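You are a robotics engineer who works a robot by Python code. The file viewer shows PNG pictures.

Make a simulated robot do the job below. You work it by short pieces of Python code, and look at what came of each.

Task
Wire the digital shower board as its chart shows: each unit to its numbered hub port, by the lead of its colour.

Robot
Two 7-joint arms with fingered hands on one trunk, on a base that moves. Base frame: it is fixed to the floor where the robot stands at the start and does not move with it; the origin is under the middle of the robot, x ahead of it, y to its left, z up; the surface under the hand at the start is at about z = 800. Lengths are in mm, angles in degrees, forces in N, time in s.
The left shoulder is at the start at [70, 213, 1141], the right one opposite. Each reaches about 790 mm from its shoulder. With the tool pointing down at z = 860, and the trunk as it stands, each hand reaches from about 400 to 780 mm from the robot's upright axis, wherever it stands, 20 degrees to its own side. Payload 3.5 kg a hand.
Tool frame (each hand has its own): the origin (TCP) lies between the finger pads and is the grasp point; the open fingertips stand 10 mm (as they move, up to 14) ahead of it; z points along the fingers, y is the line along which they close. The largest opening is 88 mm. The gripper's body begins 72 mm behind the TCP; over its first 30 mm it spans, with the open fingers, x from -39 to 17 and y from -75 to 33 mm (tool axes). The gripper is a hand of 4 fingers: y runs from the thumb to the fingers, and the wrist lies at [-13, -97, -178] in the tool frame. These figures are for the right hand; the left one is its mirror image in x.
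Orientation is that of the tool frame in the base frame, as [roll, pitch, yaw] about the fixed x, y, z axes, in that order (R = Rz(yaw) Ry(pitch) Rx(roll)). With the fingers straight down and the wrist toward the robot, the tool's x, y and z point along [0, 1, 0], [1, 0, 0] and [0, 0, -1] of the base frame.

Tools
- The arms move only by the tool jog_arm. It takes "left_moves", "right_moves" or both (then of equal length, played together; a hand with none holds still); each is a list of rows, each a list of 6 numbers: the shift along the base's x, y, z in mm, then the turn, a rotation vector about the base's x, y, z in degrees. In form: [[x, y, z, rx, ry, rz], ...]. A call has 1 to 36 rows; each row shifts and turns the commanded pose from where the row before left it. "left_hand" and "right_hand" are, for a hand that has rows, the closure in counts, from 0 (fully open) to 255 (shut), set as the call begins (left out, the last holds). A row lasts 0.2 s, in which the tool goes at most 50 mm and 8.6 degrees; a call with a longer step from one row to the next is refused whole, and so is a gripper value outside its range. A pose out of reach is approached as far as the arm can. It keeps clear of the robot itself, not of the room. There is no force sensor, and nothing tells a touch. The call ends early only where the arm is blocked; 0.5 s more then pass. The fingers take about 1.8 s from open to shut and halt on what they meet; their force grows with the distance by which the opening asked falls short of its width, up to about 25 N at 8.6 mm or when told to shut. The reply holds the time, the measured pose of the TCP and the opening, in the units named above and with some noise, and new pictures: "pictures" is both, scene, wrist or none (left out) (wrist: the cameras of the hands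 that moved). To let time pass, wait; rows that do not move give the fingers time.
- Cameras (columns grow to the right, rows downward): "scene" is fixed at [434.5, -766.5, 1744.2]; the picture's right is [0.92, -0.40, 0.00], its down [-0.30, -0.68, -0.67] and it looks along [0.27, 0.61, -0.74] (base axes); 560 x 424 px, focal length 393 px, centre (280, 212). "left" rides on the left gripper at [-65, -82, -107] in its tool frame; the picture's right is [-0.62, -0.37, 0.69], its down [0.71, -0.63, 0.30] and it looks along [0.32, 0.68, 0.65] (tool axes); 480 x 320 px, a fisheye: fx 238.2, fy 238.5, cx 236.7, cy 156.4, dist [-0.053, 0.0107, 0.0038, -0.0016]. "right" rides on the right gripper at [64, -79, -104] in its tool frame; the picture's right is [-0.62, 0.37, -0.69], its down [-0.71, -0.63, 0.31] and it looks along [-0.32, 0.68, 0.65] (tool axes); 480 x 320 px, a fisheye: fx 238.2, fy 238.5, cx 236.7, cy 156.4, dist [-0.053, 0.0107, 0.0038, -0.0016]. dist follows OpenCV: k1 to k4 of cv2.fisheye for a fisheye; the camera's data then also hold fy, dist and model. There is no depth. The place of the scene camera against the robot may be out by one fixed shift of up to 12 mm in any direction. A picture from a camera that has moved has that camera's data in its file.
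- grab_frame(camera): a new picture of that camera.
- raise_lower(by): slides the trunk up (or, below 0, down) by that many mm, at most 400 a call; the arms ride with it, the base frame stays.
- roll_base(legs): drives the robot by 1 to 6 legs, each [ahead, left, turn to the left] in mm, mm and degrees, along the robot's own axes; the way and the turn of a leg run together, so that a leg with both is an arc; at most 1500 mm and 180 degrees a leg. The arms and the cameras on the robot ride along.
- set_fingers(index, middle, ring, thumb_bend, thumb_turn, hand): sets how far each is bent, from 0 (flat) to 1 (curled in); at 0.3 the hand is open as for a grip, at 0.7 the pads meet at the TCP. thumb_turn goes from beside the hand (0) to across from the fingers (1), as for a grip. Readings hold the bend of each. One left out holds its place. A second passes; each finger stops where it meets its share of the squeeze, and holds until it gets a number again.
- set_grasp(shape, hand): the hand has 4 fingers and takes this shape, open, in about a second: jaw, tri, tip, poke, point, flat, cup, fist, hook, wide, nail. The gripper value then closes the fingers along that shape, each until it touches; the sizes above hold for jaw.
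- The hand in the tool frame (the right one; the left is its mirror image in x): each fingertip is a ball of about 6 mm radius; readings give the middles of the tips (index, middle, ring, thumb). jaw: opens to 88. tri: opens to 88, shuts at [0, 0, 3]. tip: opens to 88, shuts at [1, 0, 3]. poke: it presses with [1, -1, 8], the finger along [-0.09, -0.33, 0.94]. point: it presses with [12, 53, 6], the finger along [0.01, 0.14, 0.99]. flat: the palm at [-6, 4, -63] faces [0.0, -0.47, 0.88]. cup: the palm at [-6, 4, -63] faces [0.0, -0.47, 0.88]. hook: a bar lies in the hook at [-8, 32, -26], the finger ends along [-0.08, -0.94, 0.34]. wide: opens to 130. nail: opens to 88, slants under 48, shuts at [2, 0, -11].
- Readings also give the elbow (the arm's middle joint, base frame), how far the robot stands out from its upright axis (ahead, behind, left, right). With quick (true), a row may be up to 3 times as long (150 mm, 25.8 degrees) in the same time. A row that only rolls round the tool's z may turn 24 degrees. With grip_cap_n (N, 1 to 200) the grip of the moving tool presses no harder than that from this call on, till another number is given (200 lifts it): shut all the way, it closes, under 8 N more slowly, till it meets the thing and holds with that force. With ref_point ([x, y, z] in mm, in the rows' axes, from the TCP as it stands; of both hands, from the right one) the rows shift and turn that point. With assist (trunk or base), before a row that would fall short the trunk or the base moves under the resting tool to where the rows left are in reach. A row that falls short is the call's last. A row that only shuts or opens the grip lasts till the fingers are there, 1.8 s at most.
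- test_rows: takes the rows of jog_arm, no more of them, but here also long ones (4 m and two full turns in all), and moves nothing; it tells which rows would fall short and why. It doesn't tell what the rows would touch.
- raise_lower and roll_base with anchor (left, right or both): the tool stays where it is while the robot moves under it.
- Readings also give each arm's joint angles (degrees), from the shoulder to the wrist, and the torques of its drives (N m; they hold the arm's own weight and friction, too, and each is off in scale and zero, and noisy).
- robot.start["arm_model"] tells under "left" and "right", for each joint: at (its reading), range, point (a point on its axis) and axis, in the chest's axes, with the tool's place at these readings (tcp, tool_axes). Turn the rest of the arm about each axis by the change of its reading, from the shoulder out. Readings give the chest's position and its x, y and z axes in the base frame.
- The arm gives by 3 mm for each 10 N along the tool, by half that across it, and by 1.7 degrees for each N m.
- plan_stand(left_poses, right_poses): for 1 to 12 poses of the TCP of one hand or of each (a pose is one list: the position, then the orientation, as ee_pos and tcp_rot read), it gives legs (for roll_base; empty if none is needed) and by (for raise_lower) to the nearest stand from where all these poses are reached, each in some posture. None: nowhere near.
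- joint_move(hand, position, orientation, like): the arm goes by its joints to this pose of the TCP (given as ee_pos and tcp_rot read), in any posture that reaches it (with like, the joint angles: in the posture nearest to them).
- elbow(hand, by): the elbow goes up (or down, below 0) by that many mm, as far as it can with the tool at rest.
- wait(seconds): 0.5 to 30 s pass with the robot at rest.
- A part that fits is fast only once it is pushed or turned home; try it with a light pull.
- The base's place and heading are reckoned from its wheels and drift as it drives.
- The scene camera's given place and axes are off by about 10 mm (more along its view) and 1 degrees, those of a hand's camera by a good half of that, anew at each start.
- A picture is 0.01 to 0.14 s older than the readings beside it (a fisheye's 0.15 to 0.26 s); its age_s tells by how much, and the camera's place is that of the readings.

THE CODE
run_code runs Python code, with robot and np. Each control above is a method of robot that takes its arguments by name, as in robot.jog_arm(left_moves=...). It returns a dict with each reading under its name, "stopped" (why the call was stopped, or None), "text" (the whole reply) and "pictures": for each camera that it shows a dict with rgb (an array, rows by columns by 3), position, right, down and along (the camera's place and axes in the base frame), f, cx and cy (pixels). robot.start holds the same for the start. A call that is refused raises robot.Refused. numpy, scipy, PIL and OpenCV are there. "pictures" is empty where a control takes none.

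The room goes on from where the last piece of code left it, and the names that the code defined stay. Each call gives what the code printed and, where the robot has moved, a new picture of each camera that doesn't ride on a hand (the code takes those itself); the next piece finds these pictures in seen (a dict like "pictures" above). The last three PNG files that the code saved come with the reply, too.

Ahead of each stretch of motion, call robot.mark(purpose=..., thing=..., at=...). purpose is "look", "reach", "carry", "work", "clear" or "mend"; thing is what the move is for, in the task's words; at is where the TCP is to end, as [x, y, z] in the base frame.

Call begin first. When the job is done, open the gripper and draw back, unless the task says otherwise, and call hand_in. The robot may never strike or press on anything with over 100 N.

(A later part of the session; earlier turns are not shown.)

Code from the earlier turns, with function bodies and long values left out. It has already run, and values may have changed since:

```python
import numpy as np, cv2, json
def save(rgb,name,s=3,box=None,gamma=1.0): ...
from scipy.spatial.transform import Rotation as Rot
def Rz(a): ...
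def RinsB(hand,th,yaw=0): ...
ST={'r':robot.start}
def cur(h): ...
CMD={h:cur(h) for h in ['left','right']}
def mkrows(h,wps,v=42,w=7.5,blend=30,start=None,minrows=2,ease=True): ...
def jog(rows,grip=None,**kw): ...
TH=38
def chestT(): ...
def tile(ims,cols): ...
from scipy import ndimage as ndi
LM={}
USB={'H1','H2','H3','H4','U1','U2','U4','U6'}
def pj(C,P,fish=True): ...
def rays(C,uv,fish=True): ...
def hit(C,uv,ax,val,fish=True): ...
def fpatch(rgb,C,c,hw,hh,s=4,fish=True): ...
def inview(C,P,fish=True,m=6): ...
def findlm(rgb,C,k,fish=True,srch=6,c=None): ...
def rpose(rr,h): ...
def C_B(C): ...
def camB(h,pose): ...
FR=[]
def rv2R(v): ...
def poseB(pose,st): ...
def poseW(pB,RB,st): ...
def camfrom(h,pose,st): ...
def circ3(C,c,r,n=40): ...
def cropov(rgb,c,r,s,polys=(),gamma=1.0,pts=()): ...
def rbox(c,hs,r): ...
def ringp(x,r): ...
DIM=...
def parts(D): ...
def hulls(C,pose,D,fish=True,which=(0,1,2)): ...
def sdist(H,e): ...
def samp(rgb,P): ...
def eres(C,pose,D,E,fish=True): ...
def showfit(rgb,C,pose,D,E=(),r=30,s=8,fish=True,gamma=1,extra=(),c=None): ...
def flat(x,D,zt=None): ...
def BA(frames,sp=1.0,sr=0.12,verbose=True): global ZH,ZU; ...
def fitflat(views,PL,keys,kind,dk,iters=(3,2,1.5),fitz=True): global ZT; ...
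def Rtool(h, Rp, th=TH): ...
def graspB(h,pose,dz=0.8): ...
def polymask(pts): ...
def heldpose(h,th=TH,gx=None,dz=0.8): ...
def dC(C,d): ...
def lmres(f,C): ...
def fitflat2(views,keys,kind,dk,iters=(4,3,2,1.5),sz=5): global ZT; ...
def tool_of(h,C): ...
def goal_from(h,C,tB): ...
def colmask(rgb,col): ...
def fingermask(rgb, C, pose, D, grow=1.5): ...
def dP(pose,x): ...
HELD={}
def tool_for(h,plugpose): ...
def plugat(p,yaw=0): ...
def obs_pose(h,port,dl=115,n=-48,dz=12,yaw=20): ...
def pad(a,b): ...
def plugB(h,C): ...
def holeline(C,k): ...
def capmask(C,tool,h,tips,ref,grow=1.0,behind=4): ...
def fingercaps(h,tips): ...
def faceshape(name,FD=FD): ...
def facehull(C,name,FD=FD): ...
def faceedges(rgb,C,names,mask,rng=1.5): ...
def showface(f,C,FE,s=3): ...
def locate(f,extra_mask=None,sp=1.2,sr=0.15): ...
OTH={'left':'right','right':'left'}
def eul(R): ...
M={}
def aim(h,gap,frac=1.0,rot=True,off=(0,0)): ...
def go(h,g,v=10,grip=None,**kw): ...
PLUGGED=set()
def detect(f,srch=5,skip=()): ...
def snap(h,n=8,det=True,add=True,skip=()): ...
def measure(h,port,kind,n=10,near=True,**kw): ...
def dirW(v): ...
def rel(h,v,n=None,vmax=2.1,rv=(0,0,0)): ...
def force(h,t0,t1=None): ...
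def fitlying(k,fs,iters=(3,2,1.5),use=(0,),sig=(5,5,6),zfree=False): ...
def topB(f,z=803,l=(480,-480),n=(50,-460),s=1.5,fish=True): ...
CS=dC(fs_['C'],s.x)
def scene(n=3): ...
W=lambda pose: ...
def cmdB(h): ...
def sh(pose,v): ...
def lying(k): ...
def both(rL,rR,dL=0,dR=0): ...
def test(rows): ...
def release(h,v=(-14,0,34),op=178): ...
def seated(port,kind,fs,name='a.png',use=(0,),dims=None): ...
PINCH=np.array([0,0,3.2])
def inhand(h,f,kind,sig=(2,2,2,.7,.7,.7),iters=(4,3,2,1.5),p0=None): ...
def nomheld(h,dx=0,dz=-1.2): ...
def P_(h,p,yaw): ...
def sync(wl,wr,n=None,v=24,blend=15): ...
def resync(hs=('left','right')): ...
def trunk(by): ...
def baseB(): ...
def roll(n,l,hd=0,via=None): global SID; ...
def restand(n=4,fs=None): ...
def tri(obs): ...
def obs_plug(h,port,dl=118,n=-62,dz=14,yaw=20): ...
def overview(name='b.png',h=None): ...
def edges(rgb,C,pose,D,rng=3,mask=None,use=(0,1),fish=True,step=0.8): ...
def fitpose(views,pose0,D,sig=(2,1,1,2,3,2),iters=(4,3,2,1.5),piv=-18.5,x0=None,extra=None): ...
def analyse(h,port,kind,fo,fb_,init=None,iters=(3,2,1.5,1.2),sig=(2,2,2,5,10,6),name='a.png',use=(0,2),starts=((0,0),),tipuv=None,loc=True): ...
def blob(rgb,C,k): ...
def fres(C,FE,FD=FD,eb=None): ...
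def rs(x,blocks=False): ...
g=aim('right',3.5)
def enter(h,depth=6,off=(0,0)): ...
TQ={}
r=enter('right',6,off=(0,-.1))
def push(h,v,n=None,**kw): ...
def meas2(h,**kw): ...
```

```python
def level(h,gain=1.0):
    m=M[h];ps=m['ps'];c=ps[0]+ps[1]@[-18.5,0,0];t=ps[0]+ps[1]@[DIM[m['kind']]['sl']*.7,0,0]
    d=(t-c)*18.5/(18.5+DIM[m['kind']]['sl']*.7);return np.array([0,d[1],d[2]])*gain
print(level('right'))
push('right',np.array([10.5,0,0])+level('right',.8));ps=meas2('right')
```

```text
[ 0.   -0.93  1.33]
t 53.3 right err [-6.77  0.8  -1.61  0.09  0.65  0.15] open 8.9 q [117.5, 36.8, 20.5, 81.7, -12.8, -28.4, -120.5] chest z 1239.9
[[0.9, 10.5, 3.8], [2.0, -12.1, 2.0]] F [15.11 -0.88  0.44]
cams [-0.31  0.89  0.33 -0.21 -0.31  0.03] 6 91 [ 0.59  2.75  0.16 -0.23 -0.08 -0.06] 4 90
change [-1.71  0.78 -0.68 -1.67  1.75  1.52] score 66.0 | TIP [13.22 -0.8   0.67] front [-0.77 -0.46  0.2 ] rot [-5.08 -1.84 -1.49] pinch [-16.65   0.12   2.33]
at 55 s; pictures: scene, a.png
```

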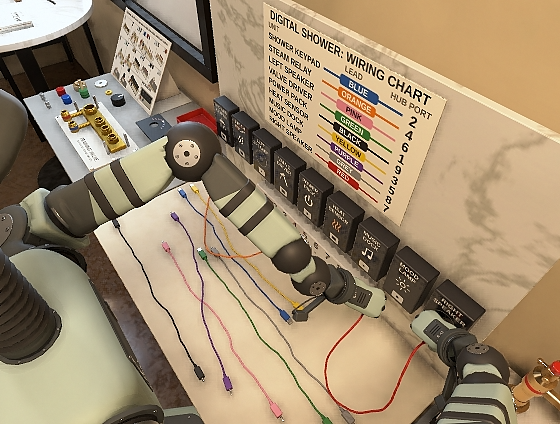

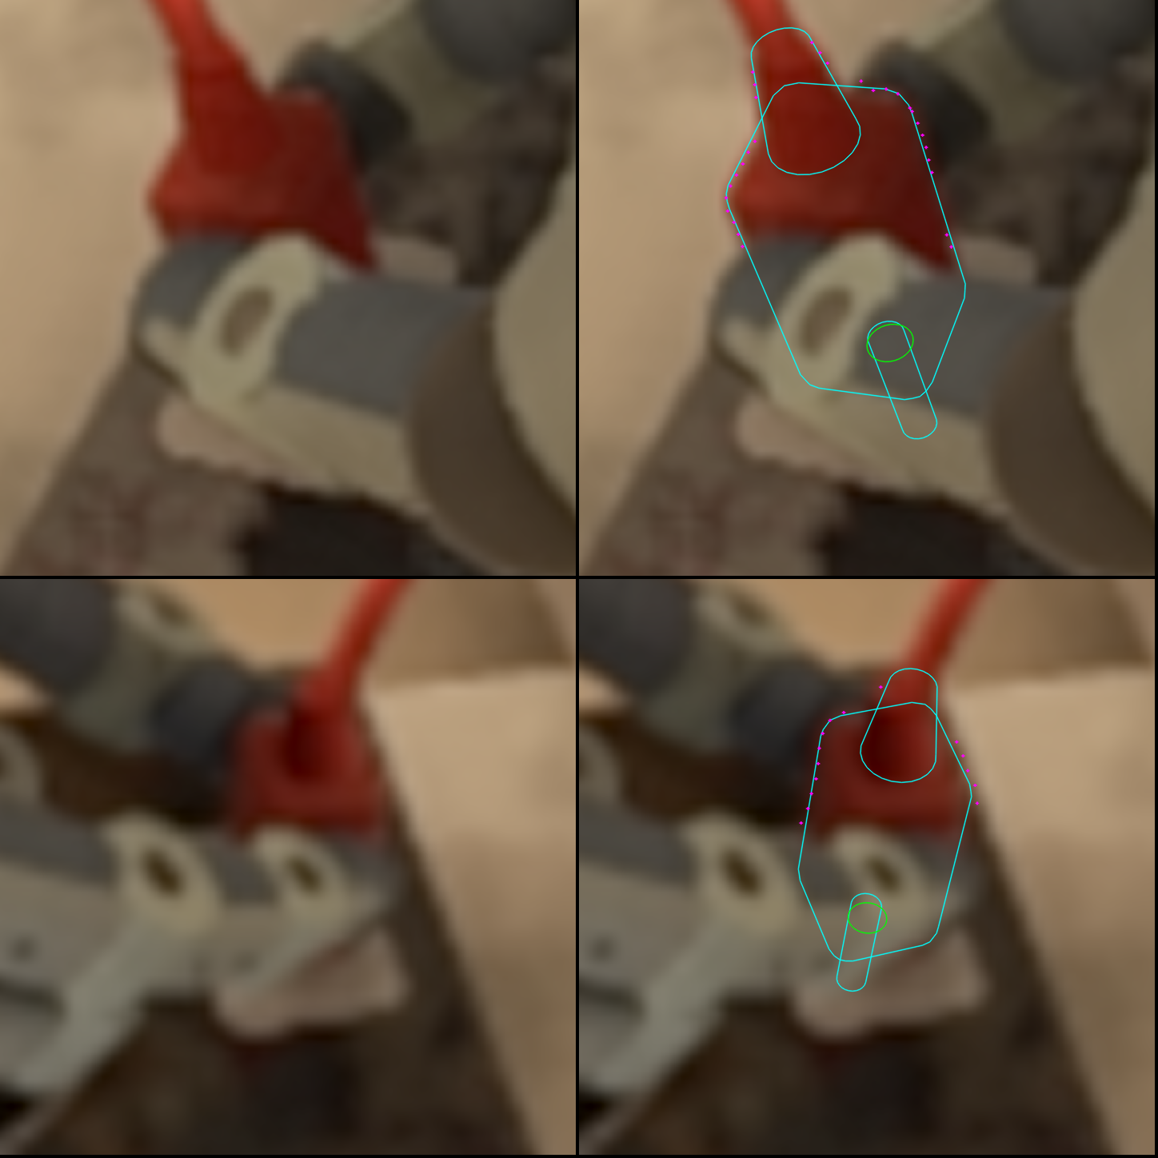

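```python
m=M['right'];print(ST['r']['right_fingertips'],ST['r']['right_bend'])
f=m['fb'];tool=tool_of('right',m['fo']['C'])
pts=[np.array(p,float) for p in([-23,25,-22],[-22,3,-25],[-9,27,-18],[-26,30,-55])]
print([ (tool[0]+tool[1]@p-LM['U9']) for p in pts])
c=pj(f['C'],tool[0]+tool[1]@[-10,20,-25])
a=cropov(f['rgb'],c,55,7,[(circ3(f['C'],tool[0]+tool[1]@p,7.5),(0,255,0)) for p in pts],.6)
sc=scene(4);b=cropov(sc['rgb'],pj(CS,tool[0],False),35,11,gamma=.7)
save(tile([a,b],2),'a.png',1)
```

```text
[[0.9, 10.5, 3.8], [-7.1, -1.9, -49.4], [-21.5, -4.3, -55.1], [2.0, -12.1, 2.0]] [0.65, 1.0, 1.0, 0.63, 1.0]
[array([-10.53,  25.32,  35.33]), array([-12.68,   3.3 ,  37.4 ]), array([-20.64,  27.23,  24.83]), array([-24.59,  30.16,  65.36])]
at 55 s; pictures: a.png
```

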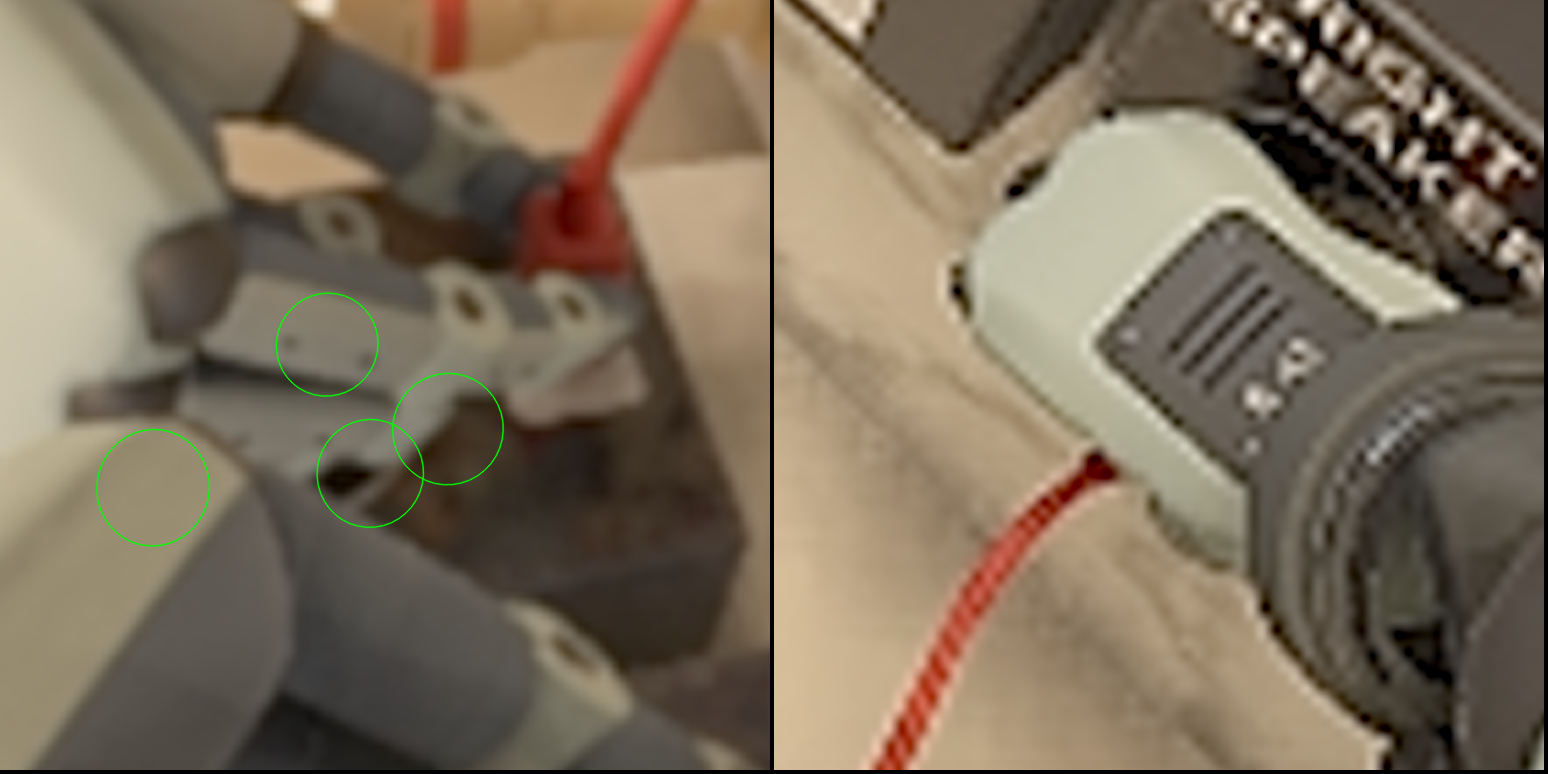

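```python
push('right',np.array([3,0,0])+level('right',.7),n=2,right_hand=255,grip_cap_n=17);ps=meas2('right')
```

```text
t 55.2 right err [-8.97  1.36 -1.64  0.04  0.84  0.25] open 9.8 q [117.0, 36.6, 20.7, 80.7, -12.9, -29.1, -120.2] chest z 1239.9
[[1.1, 9.2, 2.6], [4.2, -12.8, 1.9]] F [17.79 -2.81  0.43]
cams [ 0.91  1.01  0.17 -0.14 -0.17  0.01] 6 96 [ 0.25  2.37  0.18 -0.15 -0.07 -0.07] 4 92
change [-0.93 -0.98 -0.04  2.93 -2.92 -4.08] score 65.0 | TIP [14.21 -3.08  2.53] front [ 0.32 -1.81  1.38] rot [-2.06 -4.64 -5.3 ] pinch [-15.7    1.41   2.16]
at 56 s; pictures: scene, a.png
```

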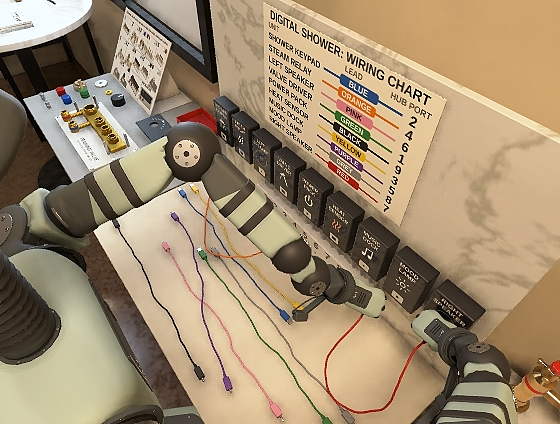

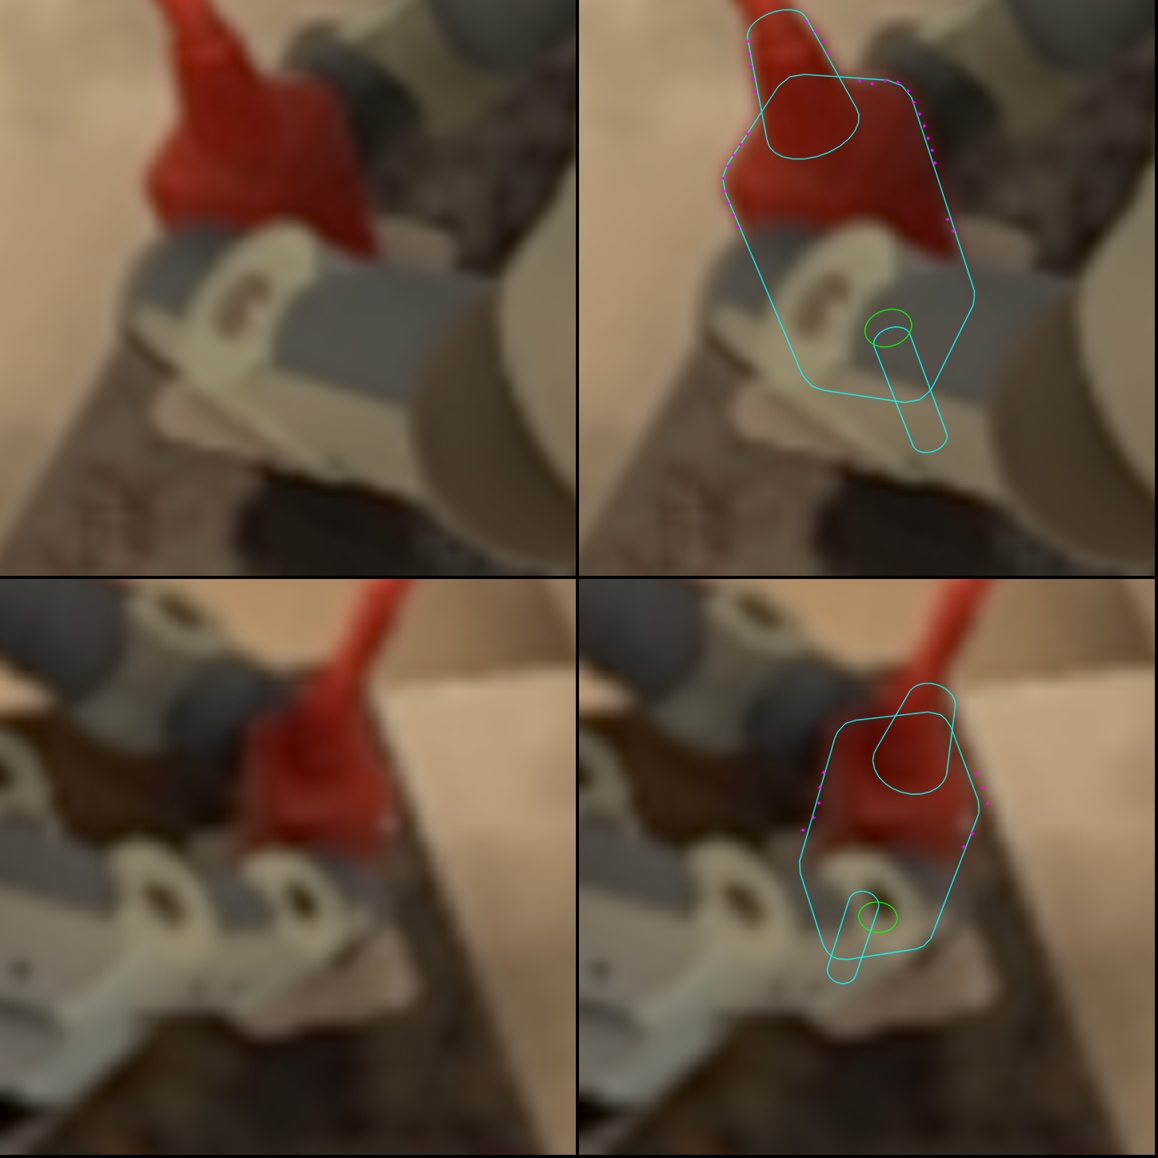

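```python
def analyse_in(h,port,kind,fo,fb_,name='a.png',loc=True,front=None):
    """pose of a plug that is already in its socket"""
    D=DIM[kind]
    if loc:
        tool=poseB(fo['pose'],fo['st']);ref=tool[0]+tool[1]@PINCH
        for f in (fo,fb_): locate(f,capmask(f['C'],tool,h,fo['tips'],ref,behind=99)[0])
    tool=tool_of(h,fo['C']);ref=tool[0]+tool[1]@PINCH
    for f in (fo,fb_): f['mask'],f['polys']=capmask(f['C'],tool,h,fo['tips'],ref,grow=0.7)
    pp=plugB(h,fo['C']);roll=eul(pp[1])[0] if kind!='usb' else 0
    fr0=min(pp[0][0]-LM[port][0],0.8) if front is None else front
    vs=[(f['rgb'],f['C'],f['mask'],(0,2)) for f in (fo,fb_)];best=None
    for d0 in (0,-2.5):
        p0=(LM[port]+[fr0+d0,0,0],rv2R([roll,0,0]));piv=-fr0+1.5
        ps,Es,x,sd=fitpose(vs,p0,D,sig=(3,.22,.22,4 if kind!='usb' else 2,2.5,2.5),iters=(3,2,1.5,1.2),piv=piv)
        sc=sum(np.exp(-.5*(eres(v[1],ps,D,E)/.45)**2).sum() for v,E in zip(vs,Es))
        if best is None or sc>best[0]: best=(sc,ps,Es,x,sd)
    sc,ps,Es,x,sd=best
    HELD[h]=(tool[1].T@(ps[0]-tool[0]),tool[1].T@ps[1]);tip=ps[0]+ps[1]@[D['sl'],0,0]-LM[port]
    print('IN: score',sc.round(),'front',ps[0]-LM[port],'+-',sd[0].round(2),'depth',tip[0].round(1),'rot',eul(ps[1]),'pinch',ps[1].T@(ref-ps[0]))
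    ims=[]
    for i,f in enumerate((fo,fb_)):
        c=pj(f['C'],ps[0]+ps[1]@[-10,0,0]);rr=36 if f is fo else 30;s=10 if f is fo else 12;Hh=facehull(f['C'],port)
        ims+=[showfit(f['rgb'],f['C'],ps,D,Es[i],r=rr,s=s,gamma=.7,c=c,extra=[(np.vstack([Hh,Hh[:1]]),(0,255,0))])]
    if name: save(tile(ims,2),name,0.8)
    M[h]=dict(ps=ps,fo=fo,fb=fb_,tip=tip,port=port,kind=kind,cmd=fo['cmd']);return ps
def meas_in(h,n=8,**kw):
    m=M[h];fo=snap(h,n,skip=(m['port'],),add=False);fb_=snap(OTH[h],n,skip=(m['port'],),add=False);return analyse_in(h,m['port'],m['kind'],fo,fb_,**kw)
analyse_in('right','U9','jack',FR[-4],FR[-3],loc=False,front=-.5,name=None)
analyse_in('right','U9','jack',FR[-2],FR[-1],loc=False,front=-.5,name='b.png')
robot.mark(purpose='work',thing='light pull on the red plug in the right speaker',at=[float(v) for v in cur('right')[0]])
push('right',[-13,0,0],n=4,right_hand=255,grip_cap_n=14);ps=meas_in('right',front=0)
```

```text
IN: score 64.0 front [-0.76 -0.03 -0.05] +- 0.17 depth 13.2 rot [-4.64 -1.2  -0.41] pinch [-16.67   0.01   2.38]
IN: score 63.0 front [-0.19 -0.1   0.01] +- 0.19 depth 13.8 rot [-2.25 -0.54  0.  ] pinch [-15.09   1.13   2.37]
t 57.7 right err [ 1.72  2.39 -1.44  0.16 -0.05  0.01] open 8.8 q [118.7, 38.6, 21.0, 84.5, -11.1, -26.6, -122.7] chest z 1240.9
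[[1.3, 8.7, 3.4], [2.0, -13.2, 2.1]] F [-4.22 -2.75  1.28]
IN: score 66.0 front [-0.36  0.67 -0.42] +- 0.18 depth 13.6 rot [-2.41 -0.27  1.49] pinch [-18.42   0.16   2.72]
at 58 s; pictures: scene, b.png, a.png
```

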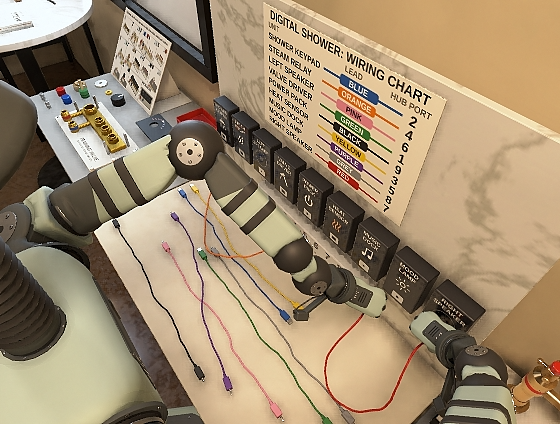

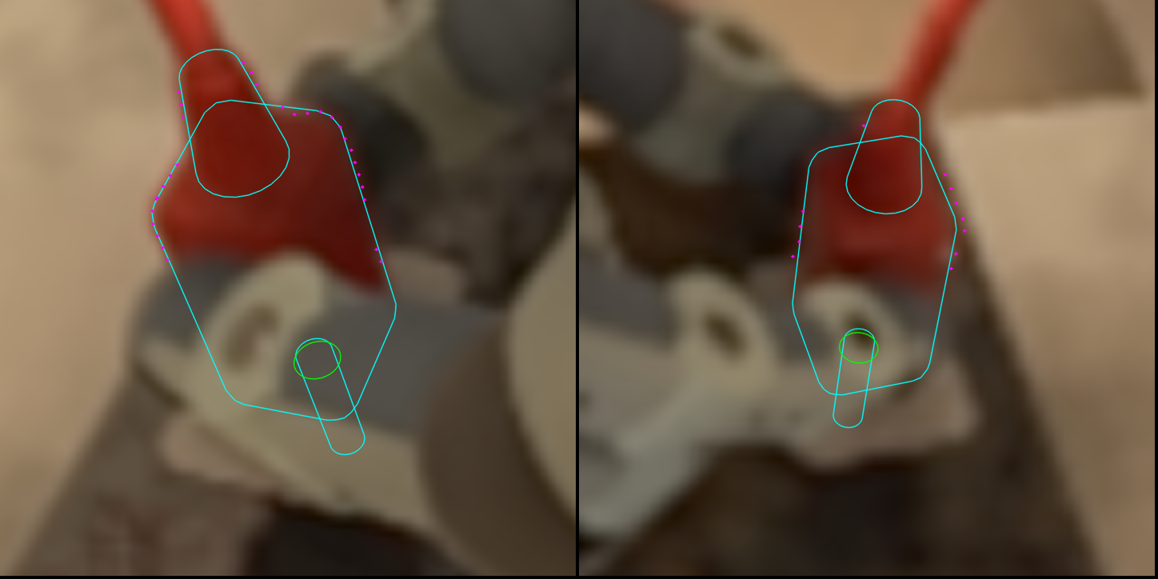

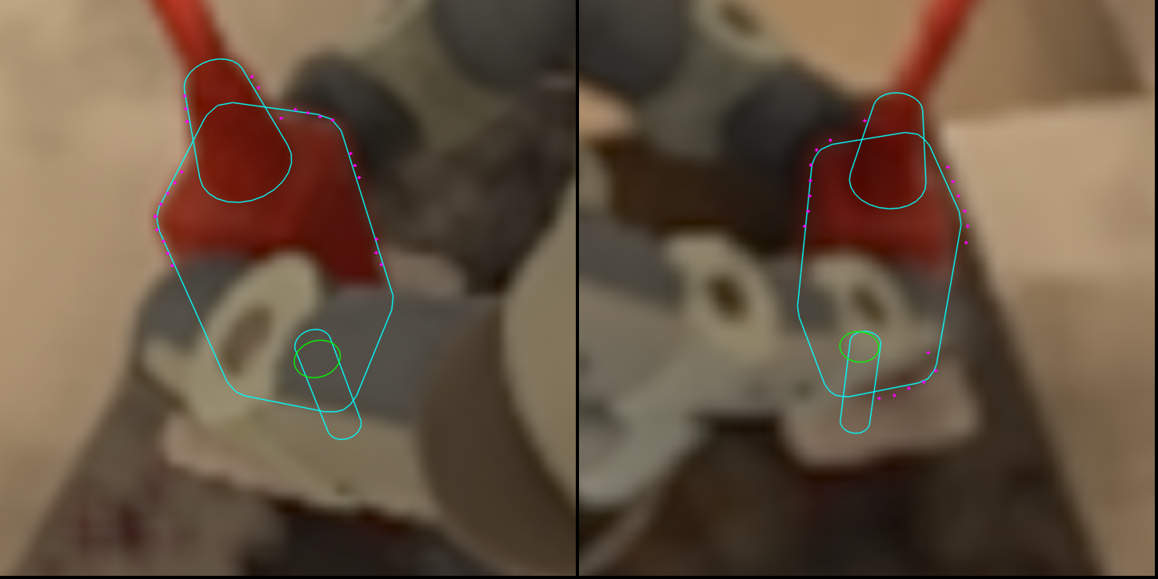

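```python
WY=[0.4]
def ycc(a):
    Y=a.mean(-1);return np.stack([WY[0]*Y*1.73,(a[...,0]-a[...,1])*.707,(a[...,0]+a[...,1]-2*a[...,2])*.408],-1)
_src_edges=edges
def edges(rgb,C,pose,D,rng=3,mask=None,use=(0,1),fish=True,step=0.8):
    Hs=hulls(C,pose,D,fish);out=[]
    for i in use:
        H=Hs[i];Hc=np.vstack([H,H[:1]]);S=np.r_[0,np.cumsum(np.linalg.norm(np.diff(Hc,axis=0),axis=1))]
        ss=np.arange(0,S[-1],step);f=lambda s:np.stack([np.interp(s%S[-1],S,Hc[:,j]) for j in(0,1)],1)
        P=f(ss);T=f(ss+.6)-f(ss-.6);T/=np.linalg.norm(T,axis=1,keepdims=True);N=np.stack([T[:,1],-T[:,0]],1)
        k=np.ones(len(P),bool)
        if i==0: k&=(sdist(Hs[2],P)>1.5)&((sdist(Hs[1],P+N)>0.3)|(sdist(Hs[1],P+N)<-1.0))
        if i in(1,2): k&=(sdist(Hs[0],P)>1.5)
        if i==2:
            a,b=pj(C,pose[0]+np.array([[-D['L']-D['cl'],0,0],[-D['L'],0,0]])@pose[1].T,fish);u=(b-a)/np.linalg.norm(b-a)
            k&=(np.abs(N@u)<0.45)&((P-a)@u>0.3)
        if mask is not None: k&=(ndi.map_coordinates(mask.astype(float),[P[:,1]-.5,P[:,0]-.5],order=1,mode='nearest')<0.3)
        P,N=P[k],N[k]
        if len(P)==0: out.append((i,np.zeros((0,2))));continue
        t=np.arange(-rng-.75,rng+.76,.25);pr=samp(rgb,P[:,None]+t[None,:,None]*N[:,None])
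        if i!=1: pr=ycc(pr)
        g=pr[:,6:]-pr[:,:-6];t=t[3:-3]
        if i!=1:
            ins=ycc(samp(rgb,P-N*min(2.5,1+rng/2)));cin=0.5*np.median(ins,0)+0.5*ins;dirn=pr[:,-3:].mean(1)-cin;dirn/=np.linalg.norm(dirn,axis=1,keepdims=True)+1e-6
            m=np.maximum((g*dirn[:,None]).sum(-1),0)
        else: m=np.linalg.norm(g,axis=-1)
        mm=m*np.exp(-.5*(t/(rng*.9))**2);j=np.clip(mm.argmax(1),0,len(t)-1);ii=np.arange(len(P))
        ok=(j>0)&(j<len(t)-1)&(m[ii,j]>(12 if i==1 else 6))
        w=np.maximum(m-0.6*m[ii,j][:,None],0)*(np.abs(t[None]-t[j][:,None])<1.3);tt=(w*t).sum(1)/(w.sum(1)+1e-9)
        out.append((i,(P+tt[:,None]*N)[ok]))
    return out
r=release('right',(-16,0,34))
fo=snap('right',skip=('U9',));fb_=snap('left',skip=('U9',));PLUGGED.add('U9')
ps=seated('U9','jack',[fo,fb_],use=(0,2))
h4=[f for f in FR if abs(f['t']-27.6)<.05];seated('H4','usb',h4,name=None,use=(0,2));
```

```text
t 60.4 right err [-1.87  2.18 -2.94  0.12  0.14 -0.09] open 28.8 q [127.2, 40.4, 18.2, 91.5, -8.7, -26.4, -122.2] chest z 1240.9
U9 front [-0.39  0.07 -0.31] rot [0.3  0.46 0.34]
Traceback (most recent call last):
  File "code62", line 35, in <module>
    h4=[f for f in FR if abs(f['t']-27.6)<.05];seated('H4','usb',h4,name=None,use=(0,2));
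                             ~^^^^^
KeyError: 't'
at 61 s; pictures: scene, a.png
```

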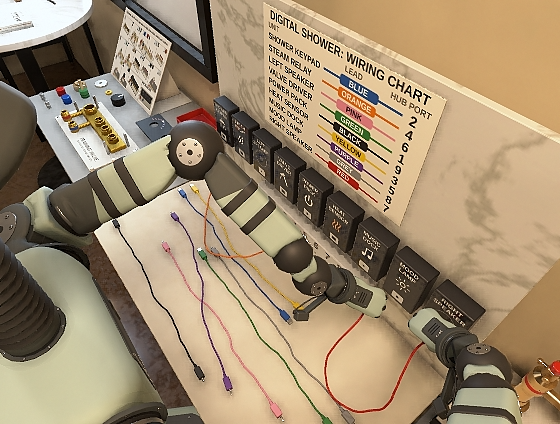

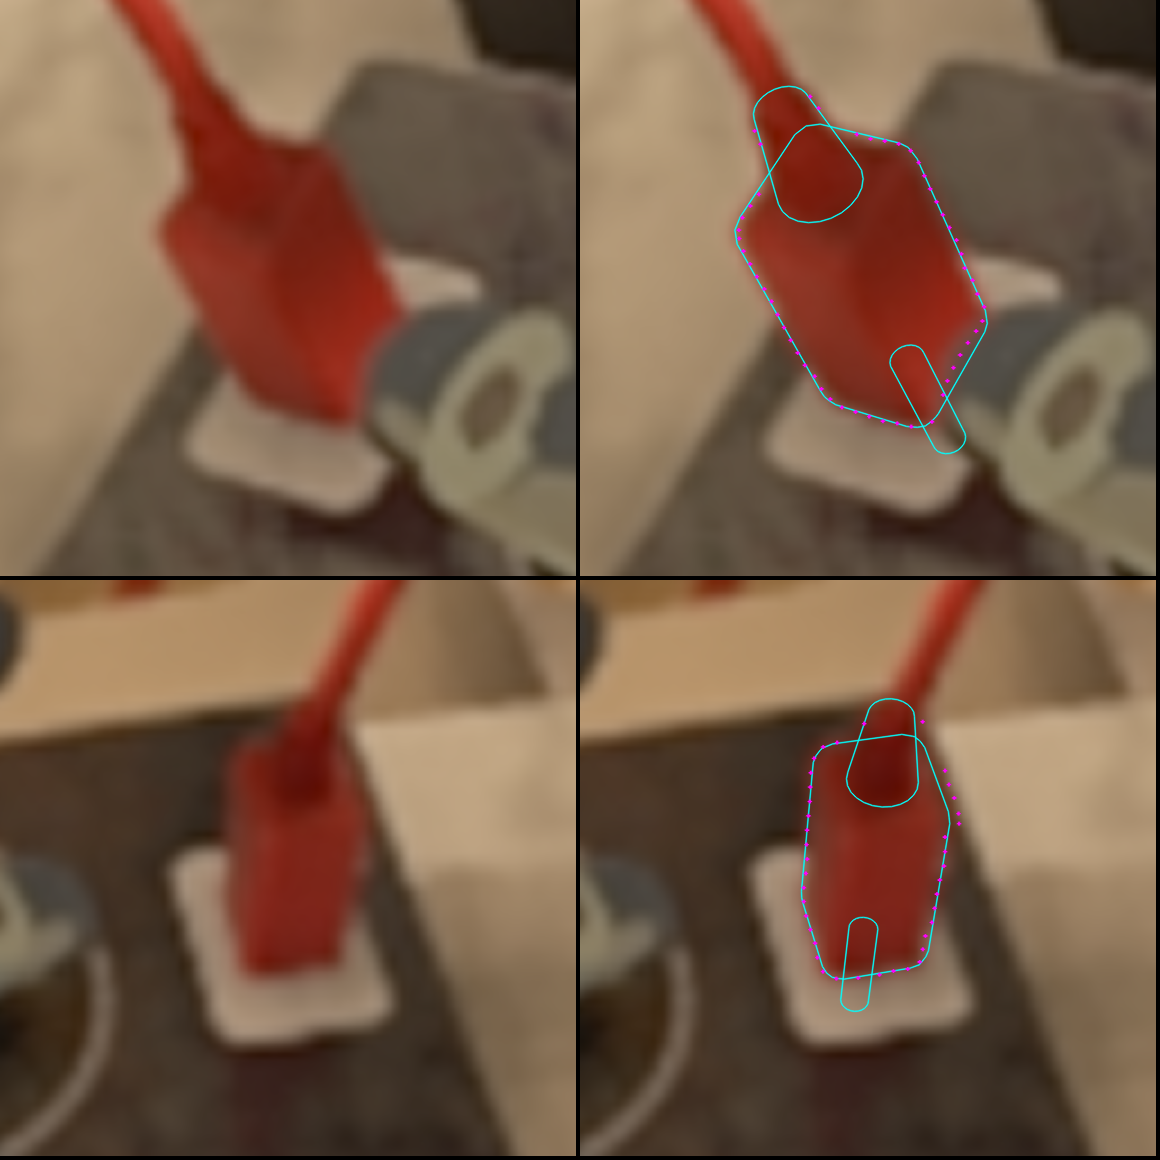

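```python
h4=[f for f in FR if abs(f.get('t',0)-27.6)<.05];seated('H4','usb',h4,name=None,use=(0,2))
ps=analyse('left','U8','jack',fb_,fo,starts=[(0,0),(-7,0),(-7,5),(-7,-5)])
print(eul(HELD['left'][1]@nomheld('left')[1].T))
```

```text
H4 front [ 0.08 -0.    0.12] rot [0.51 0.3  1.14]
  start 0 0 score 98.4 [-30.21  31.92  14.63] [ 6.89 -6.08 15.67]
  start -7 0 score 98.3 [-30.21  31.92  14.63] [ 6.92 -6.08 15.66]
  start -7 5 score 98.2 [-30.21  31.91  14.63] [ 6.93 -6.07 15.66]
  start -7 -5 score 97.4 [-30.21  31.92  14.63] [ 6.88 -6.07 15.66]
cams [-0.4   2.85 -1.15 -0.16 -0.05 -0.08] 4 129 [ 1.24  1.33  0.22 -0.17 -0.07  0.03] 8 126
change [-0.94 -0.66 -0.03  5.94 -7.08 -4.57] score 98.0 | TIP [-30.21  31.92  14.63] front [-43.61  28.25  12.94] rot [ 6.89 -6.08 15.67] pinch [-17.9    0.88   1.68]
[1.87 7.08 7.26]
at 61 s; pictures: a.png
```

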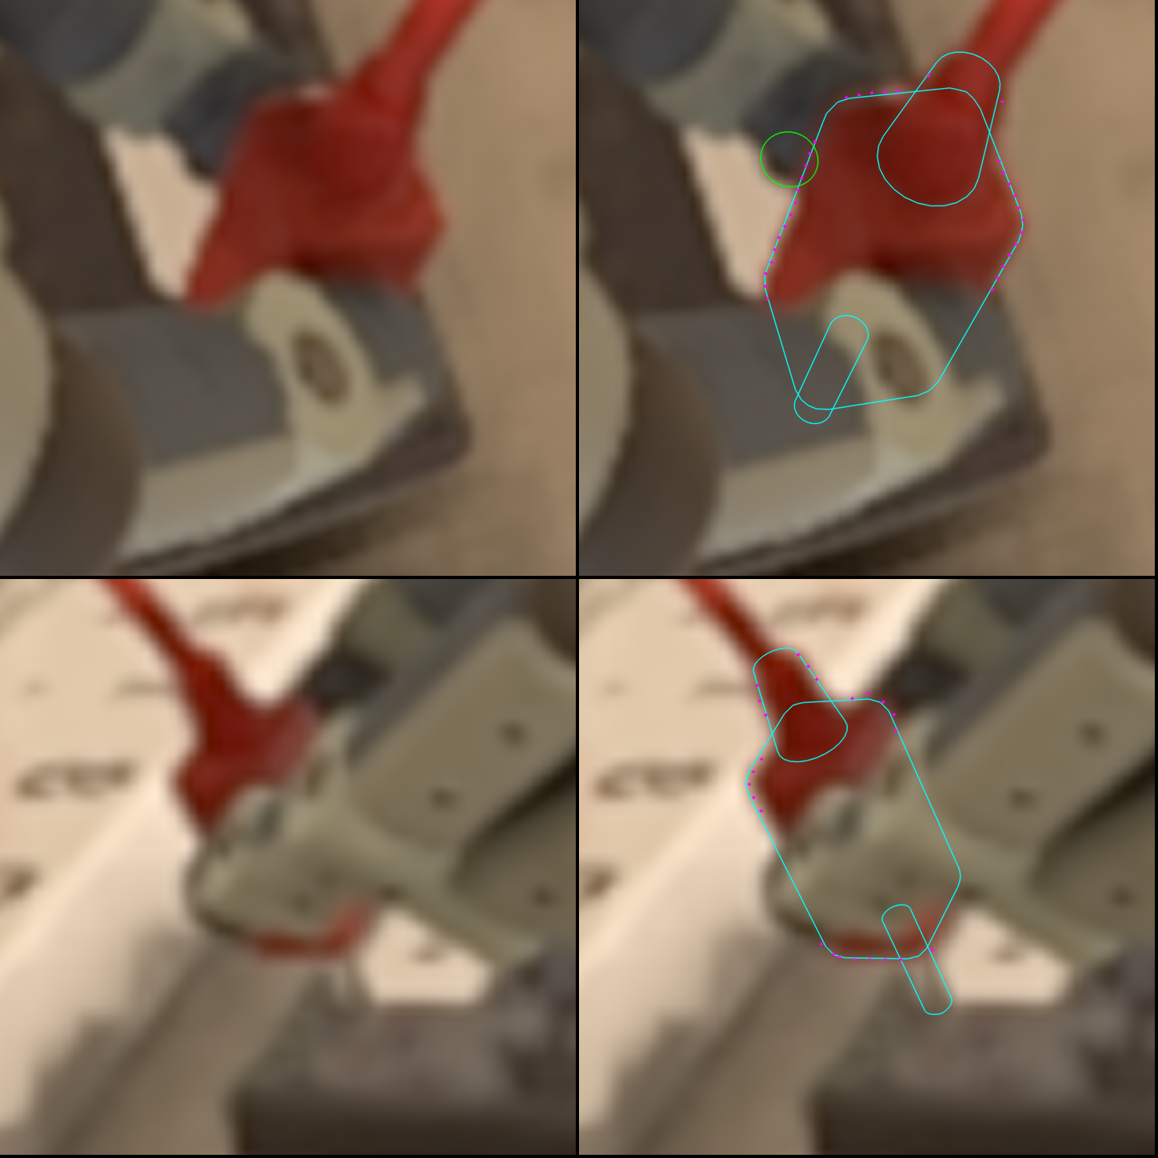

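```python
def ins_pose(h,port,kind,gap,yaw=0,off=(0,0)):
    hp,hR=HELD[h];R=RinsB(h,TH,0);A=R@hR
    if kind=='usb': R=A.T@R
    else:
        ax=np.cross(A[:,0],[1,0,0]);R=Rot.from_rotvec(ax/max(np.linalg.norm(ax),1e-9)*np.arcsin(np.linalg.norm(ax))).as_matrix()@R
    R=Rz(yaw)@R;tip=hp+hR@[DIM[kind]['sl'],0,0]
    return LM[port]+[-gap,off[0],off[1]]-R@tip,R
k='H7';ip=ins_pose('left',k,'jack',11);ob=obs_pose('right',k)
wl=[W((np.array([-85,-190,965.]),RinsB('left',35,12))),W(sh(ip,[-30,-8,14])),W(sh(ip,[-12,0,1])),W(ip)]
wr=[W((np.array([-62,-345,1040.]),RinsB('right',34,-6))),W(sh(ob,[-12,-30,85])),W(sh(ob,[-3,-6,22])),W(ob)]
rows=sync(wl,wr,v=34,blend=25)
if test(rows):
    robot.mark(purpose='carry',thing='red lead to hub port 7',at=[float(v) for v in wl[-1][0]])
    r=jog(rows);print(r['left_fingertips'][::3])
    def measure(h,port,kind,n=10,near=True,**kw):
        fo=snap(h,n,skip=(port,));fb_=snap(OTH[h],n,skip=(port,))
        if not near and port not in USB:
            for f in (fo,fb_):
                locate(f);u=blob(f['rgb'],f['C'],port)
                if u is not None and np.linalg.norm(u-pj(f['C'],LM[port]))<1.2: f['obs'][port]=u
        return analyse(h,port,kind,fo,fb_,**kw)
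    ps=measure('left','H7','jack',near=False,starts=[(0,0),(4,0),(0,4),(0,-4)]);overview(h='left')
```

```text
12 rows: ['every row is in reach']
t 64.1 left err [-1.81  2.46  3.31  0.19 -0.17  0.35] open 4.3 q [102.7, 14.9, 22.0, 88.2, -16.4, 7.5, -108.8] chest z 1240.9
t 64.1 right err [ 0.96  0.98  0.31 -0.04  0.31  0.45] open 28.8 q [100.6, 10.8, 32.2, 93.8, -1.9, 30.4, -100.5] chest z 1240.9
[[-1.7, 10.8, 4.5], [2.0, -11.1, 3.5]]
  start 0 0 score 87.6 [-10.55   5.51   0.64] [3.56 0.39 0.16]
  start 4 0 score 87.9 [-10.52   5.58   0.64] [3.27 0.4  0.26]
  start 0 4 score 85.5 [-11.02   6.77   1.61] [ 5.09 -0.78  1.86]
  start 0 -4 score 86.6 [-10.52   5.46   0.6 ] [3.53 0.43 0.09]
cams [ 0.72  3.17 -1.99 -0.12  0.07  0.11] 2 63 [ 0.87  2.39 -0.63 -0.18 -0.14  0.04] 5 115
change [ 0.98 -0.6  -0.41 -2.72  0.51 -0.22] score 88.0 | TIP [-10.52   5.58   0.64] front [-24.52   5.51   0.73] rot [3.27 0.4  0.26] pinch [-18.9    1.39   2.15]
at 64 s; pictures: scene, a.png, b.png
```

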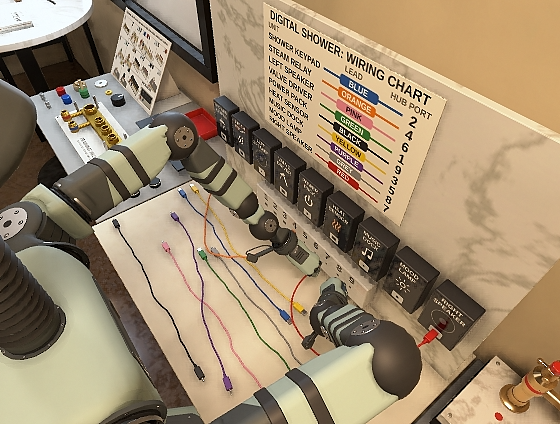

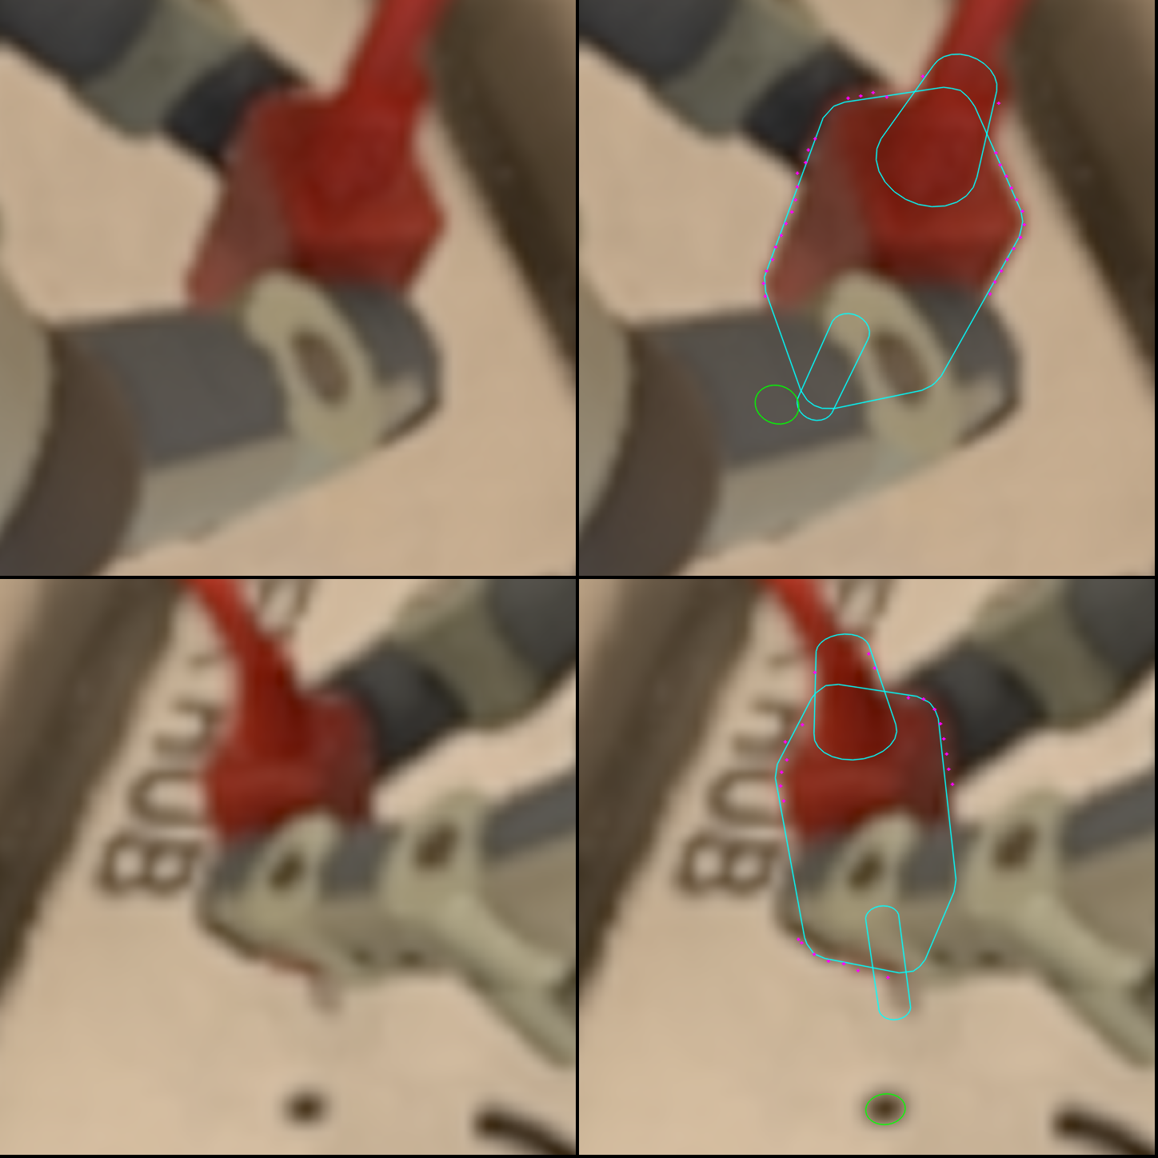

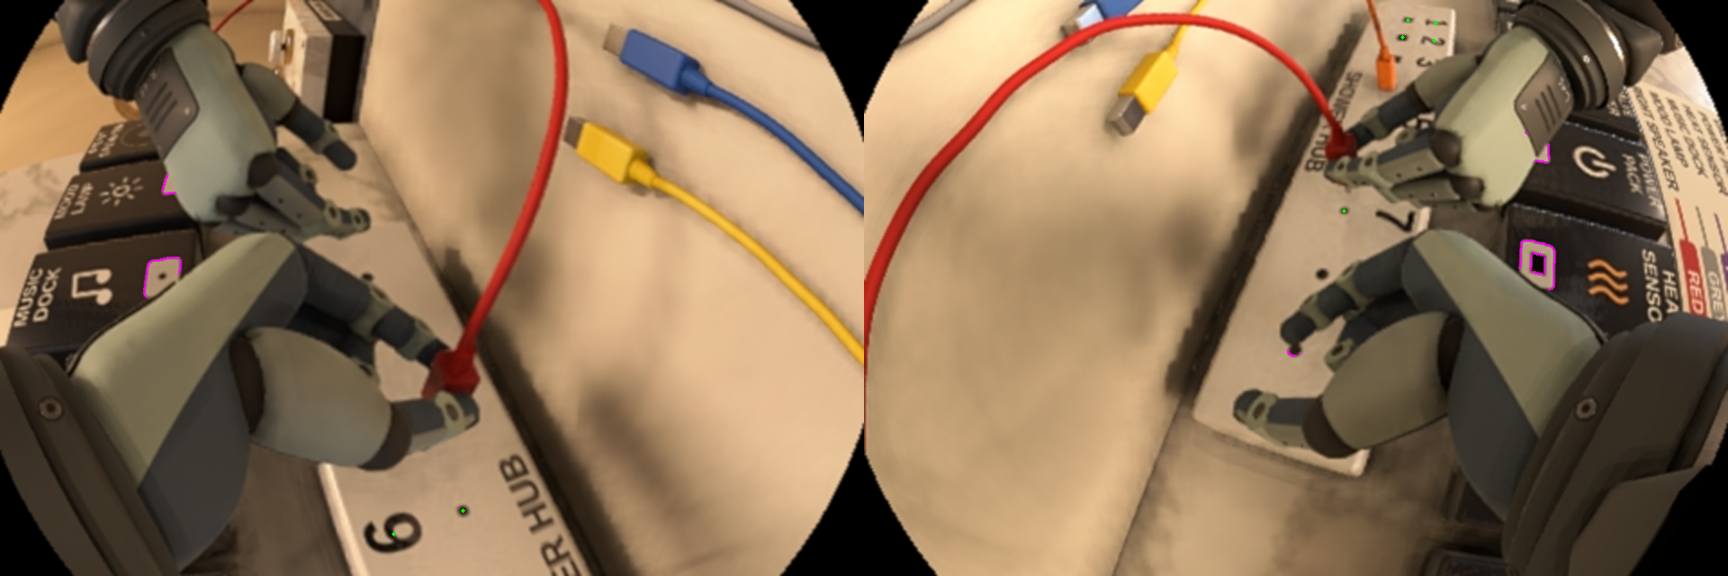

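```python
g=aim('left',4.5)
robot.mark(purpose='work',thing='red lead into hub port 7',at=[float(v) for v in g[0]])
r=go('left',g,v=6)
ps=measure('left','H7','jack',iters=(2,1.5,1.2),sig=(1,1,1,3,3,2))
```

```text
t 65.3 left err [-0.74  1.94  0.49 -0.08 -0.05  0.55] open 4.3 q [101.5, 13.9, 22.6, 86.0, -16.4, 7.0, -108.3] chest z 1240.9
cams [ 0.17  1.92 -0.3  -0.13  0.04  0.03] 1 72 [ 0.03  2.05 -0.84 -0.13 -0.05 -0.08] 4 105
change [-0.33  0.08 -0.04  2.14 -1.41  0.72] score 94.0 | TIP [-4.47 -1.51 -0.42] front [-18.46  -1.69  -0.74] rot [ 5.16 -1.29  0.81] pinch [-18.5    1.39   2.15]
at 65 s; pictures: scene, a.png
```

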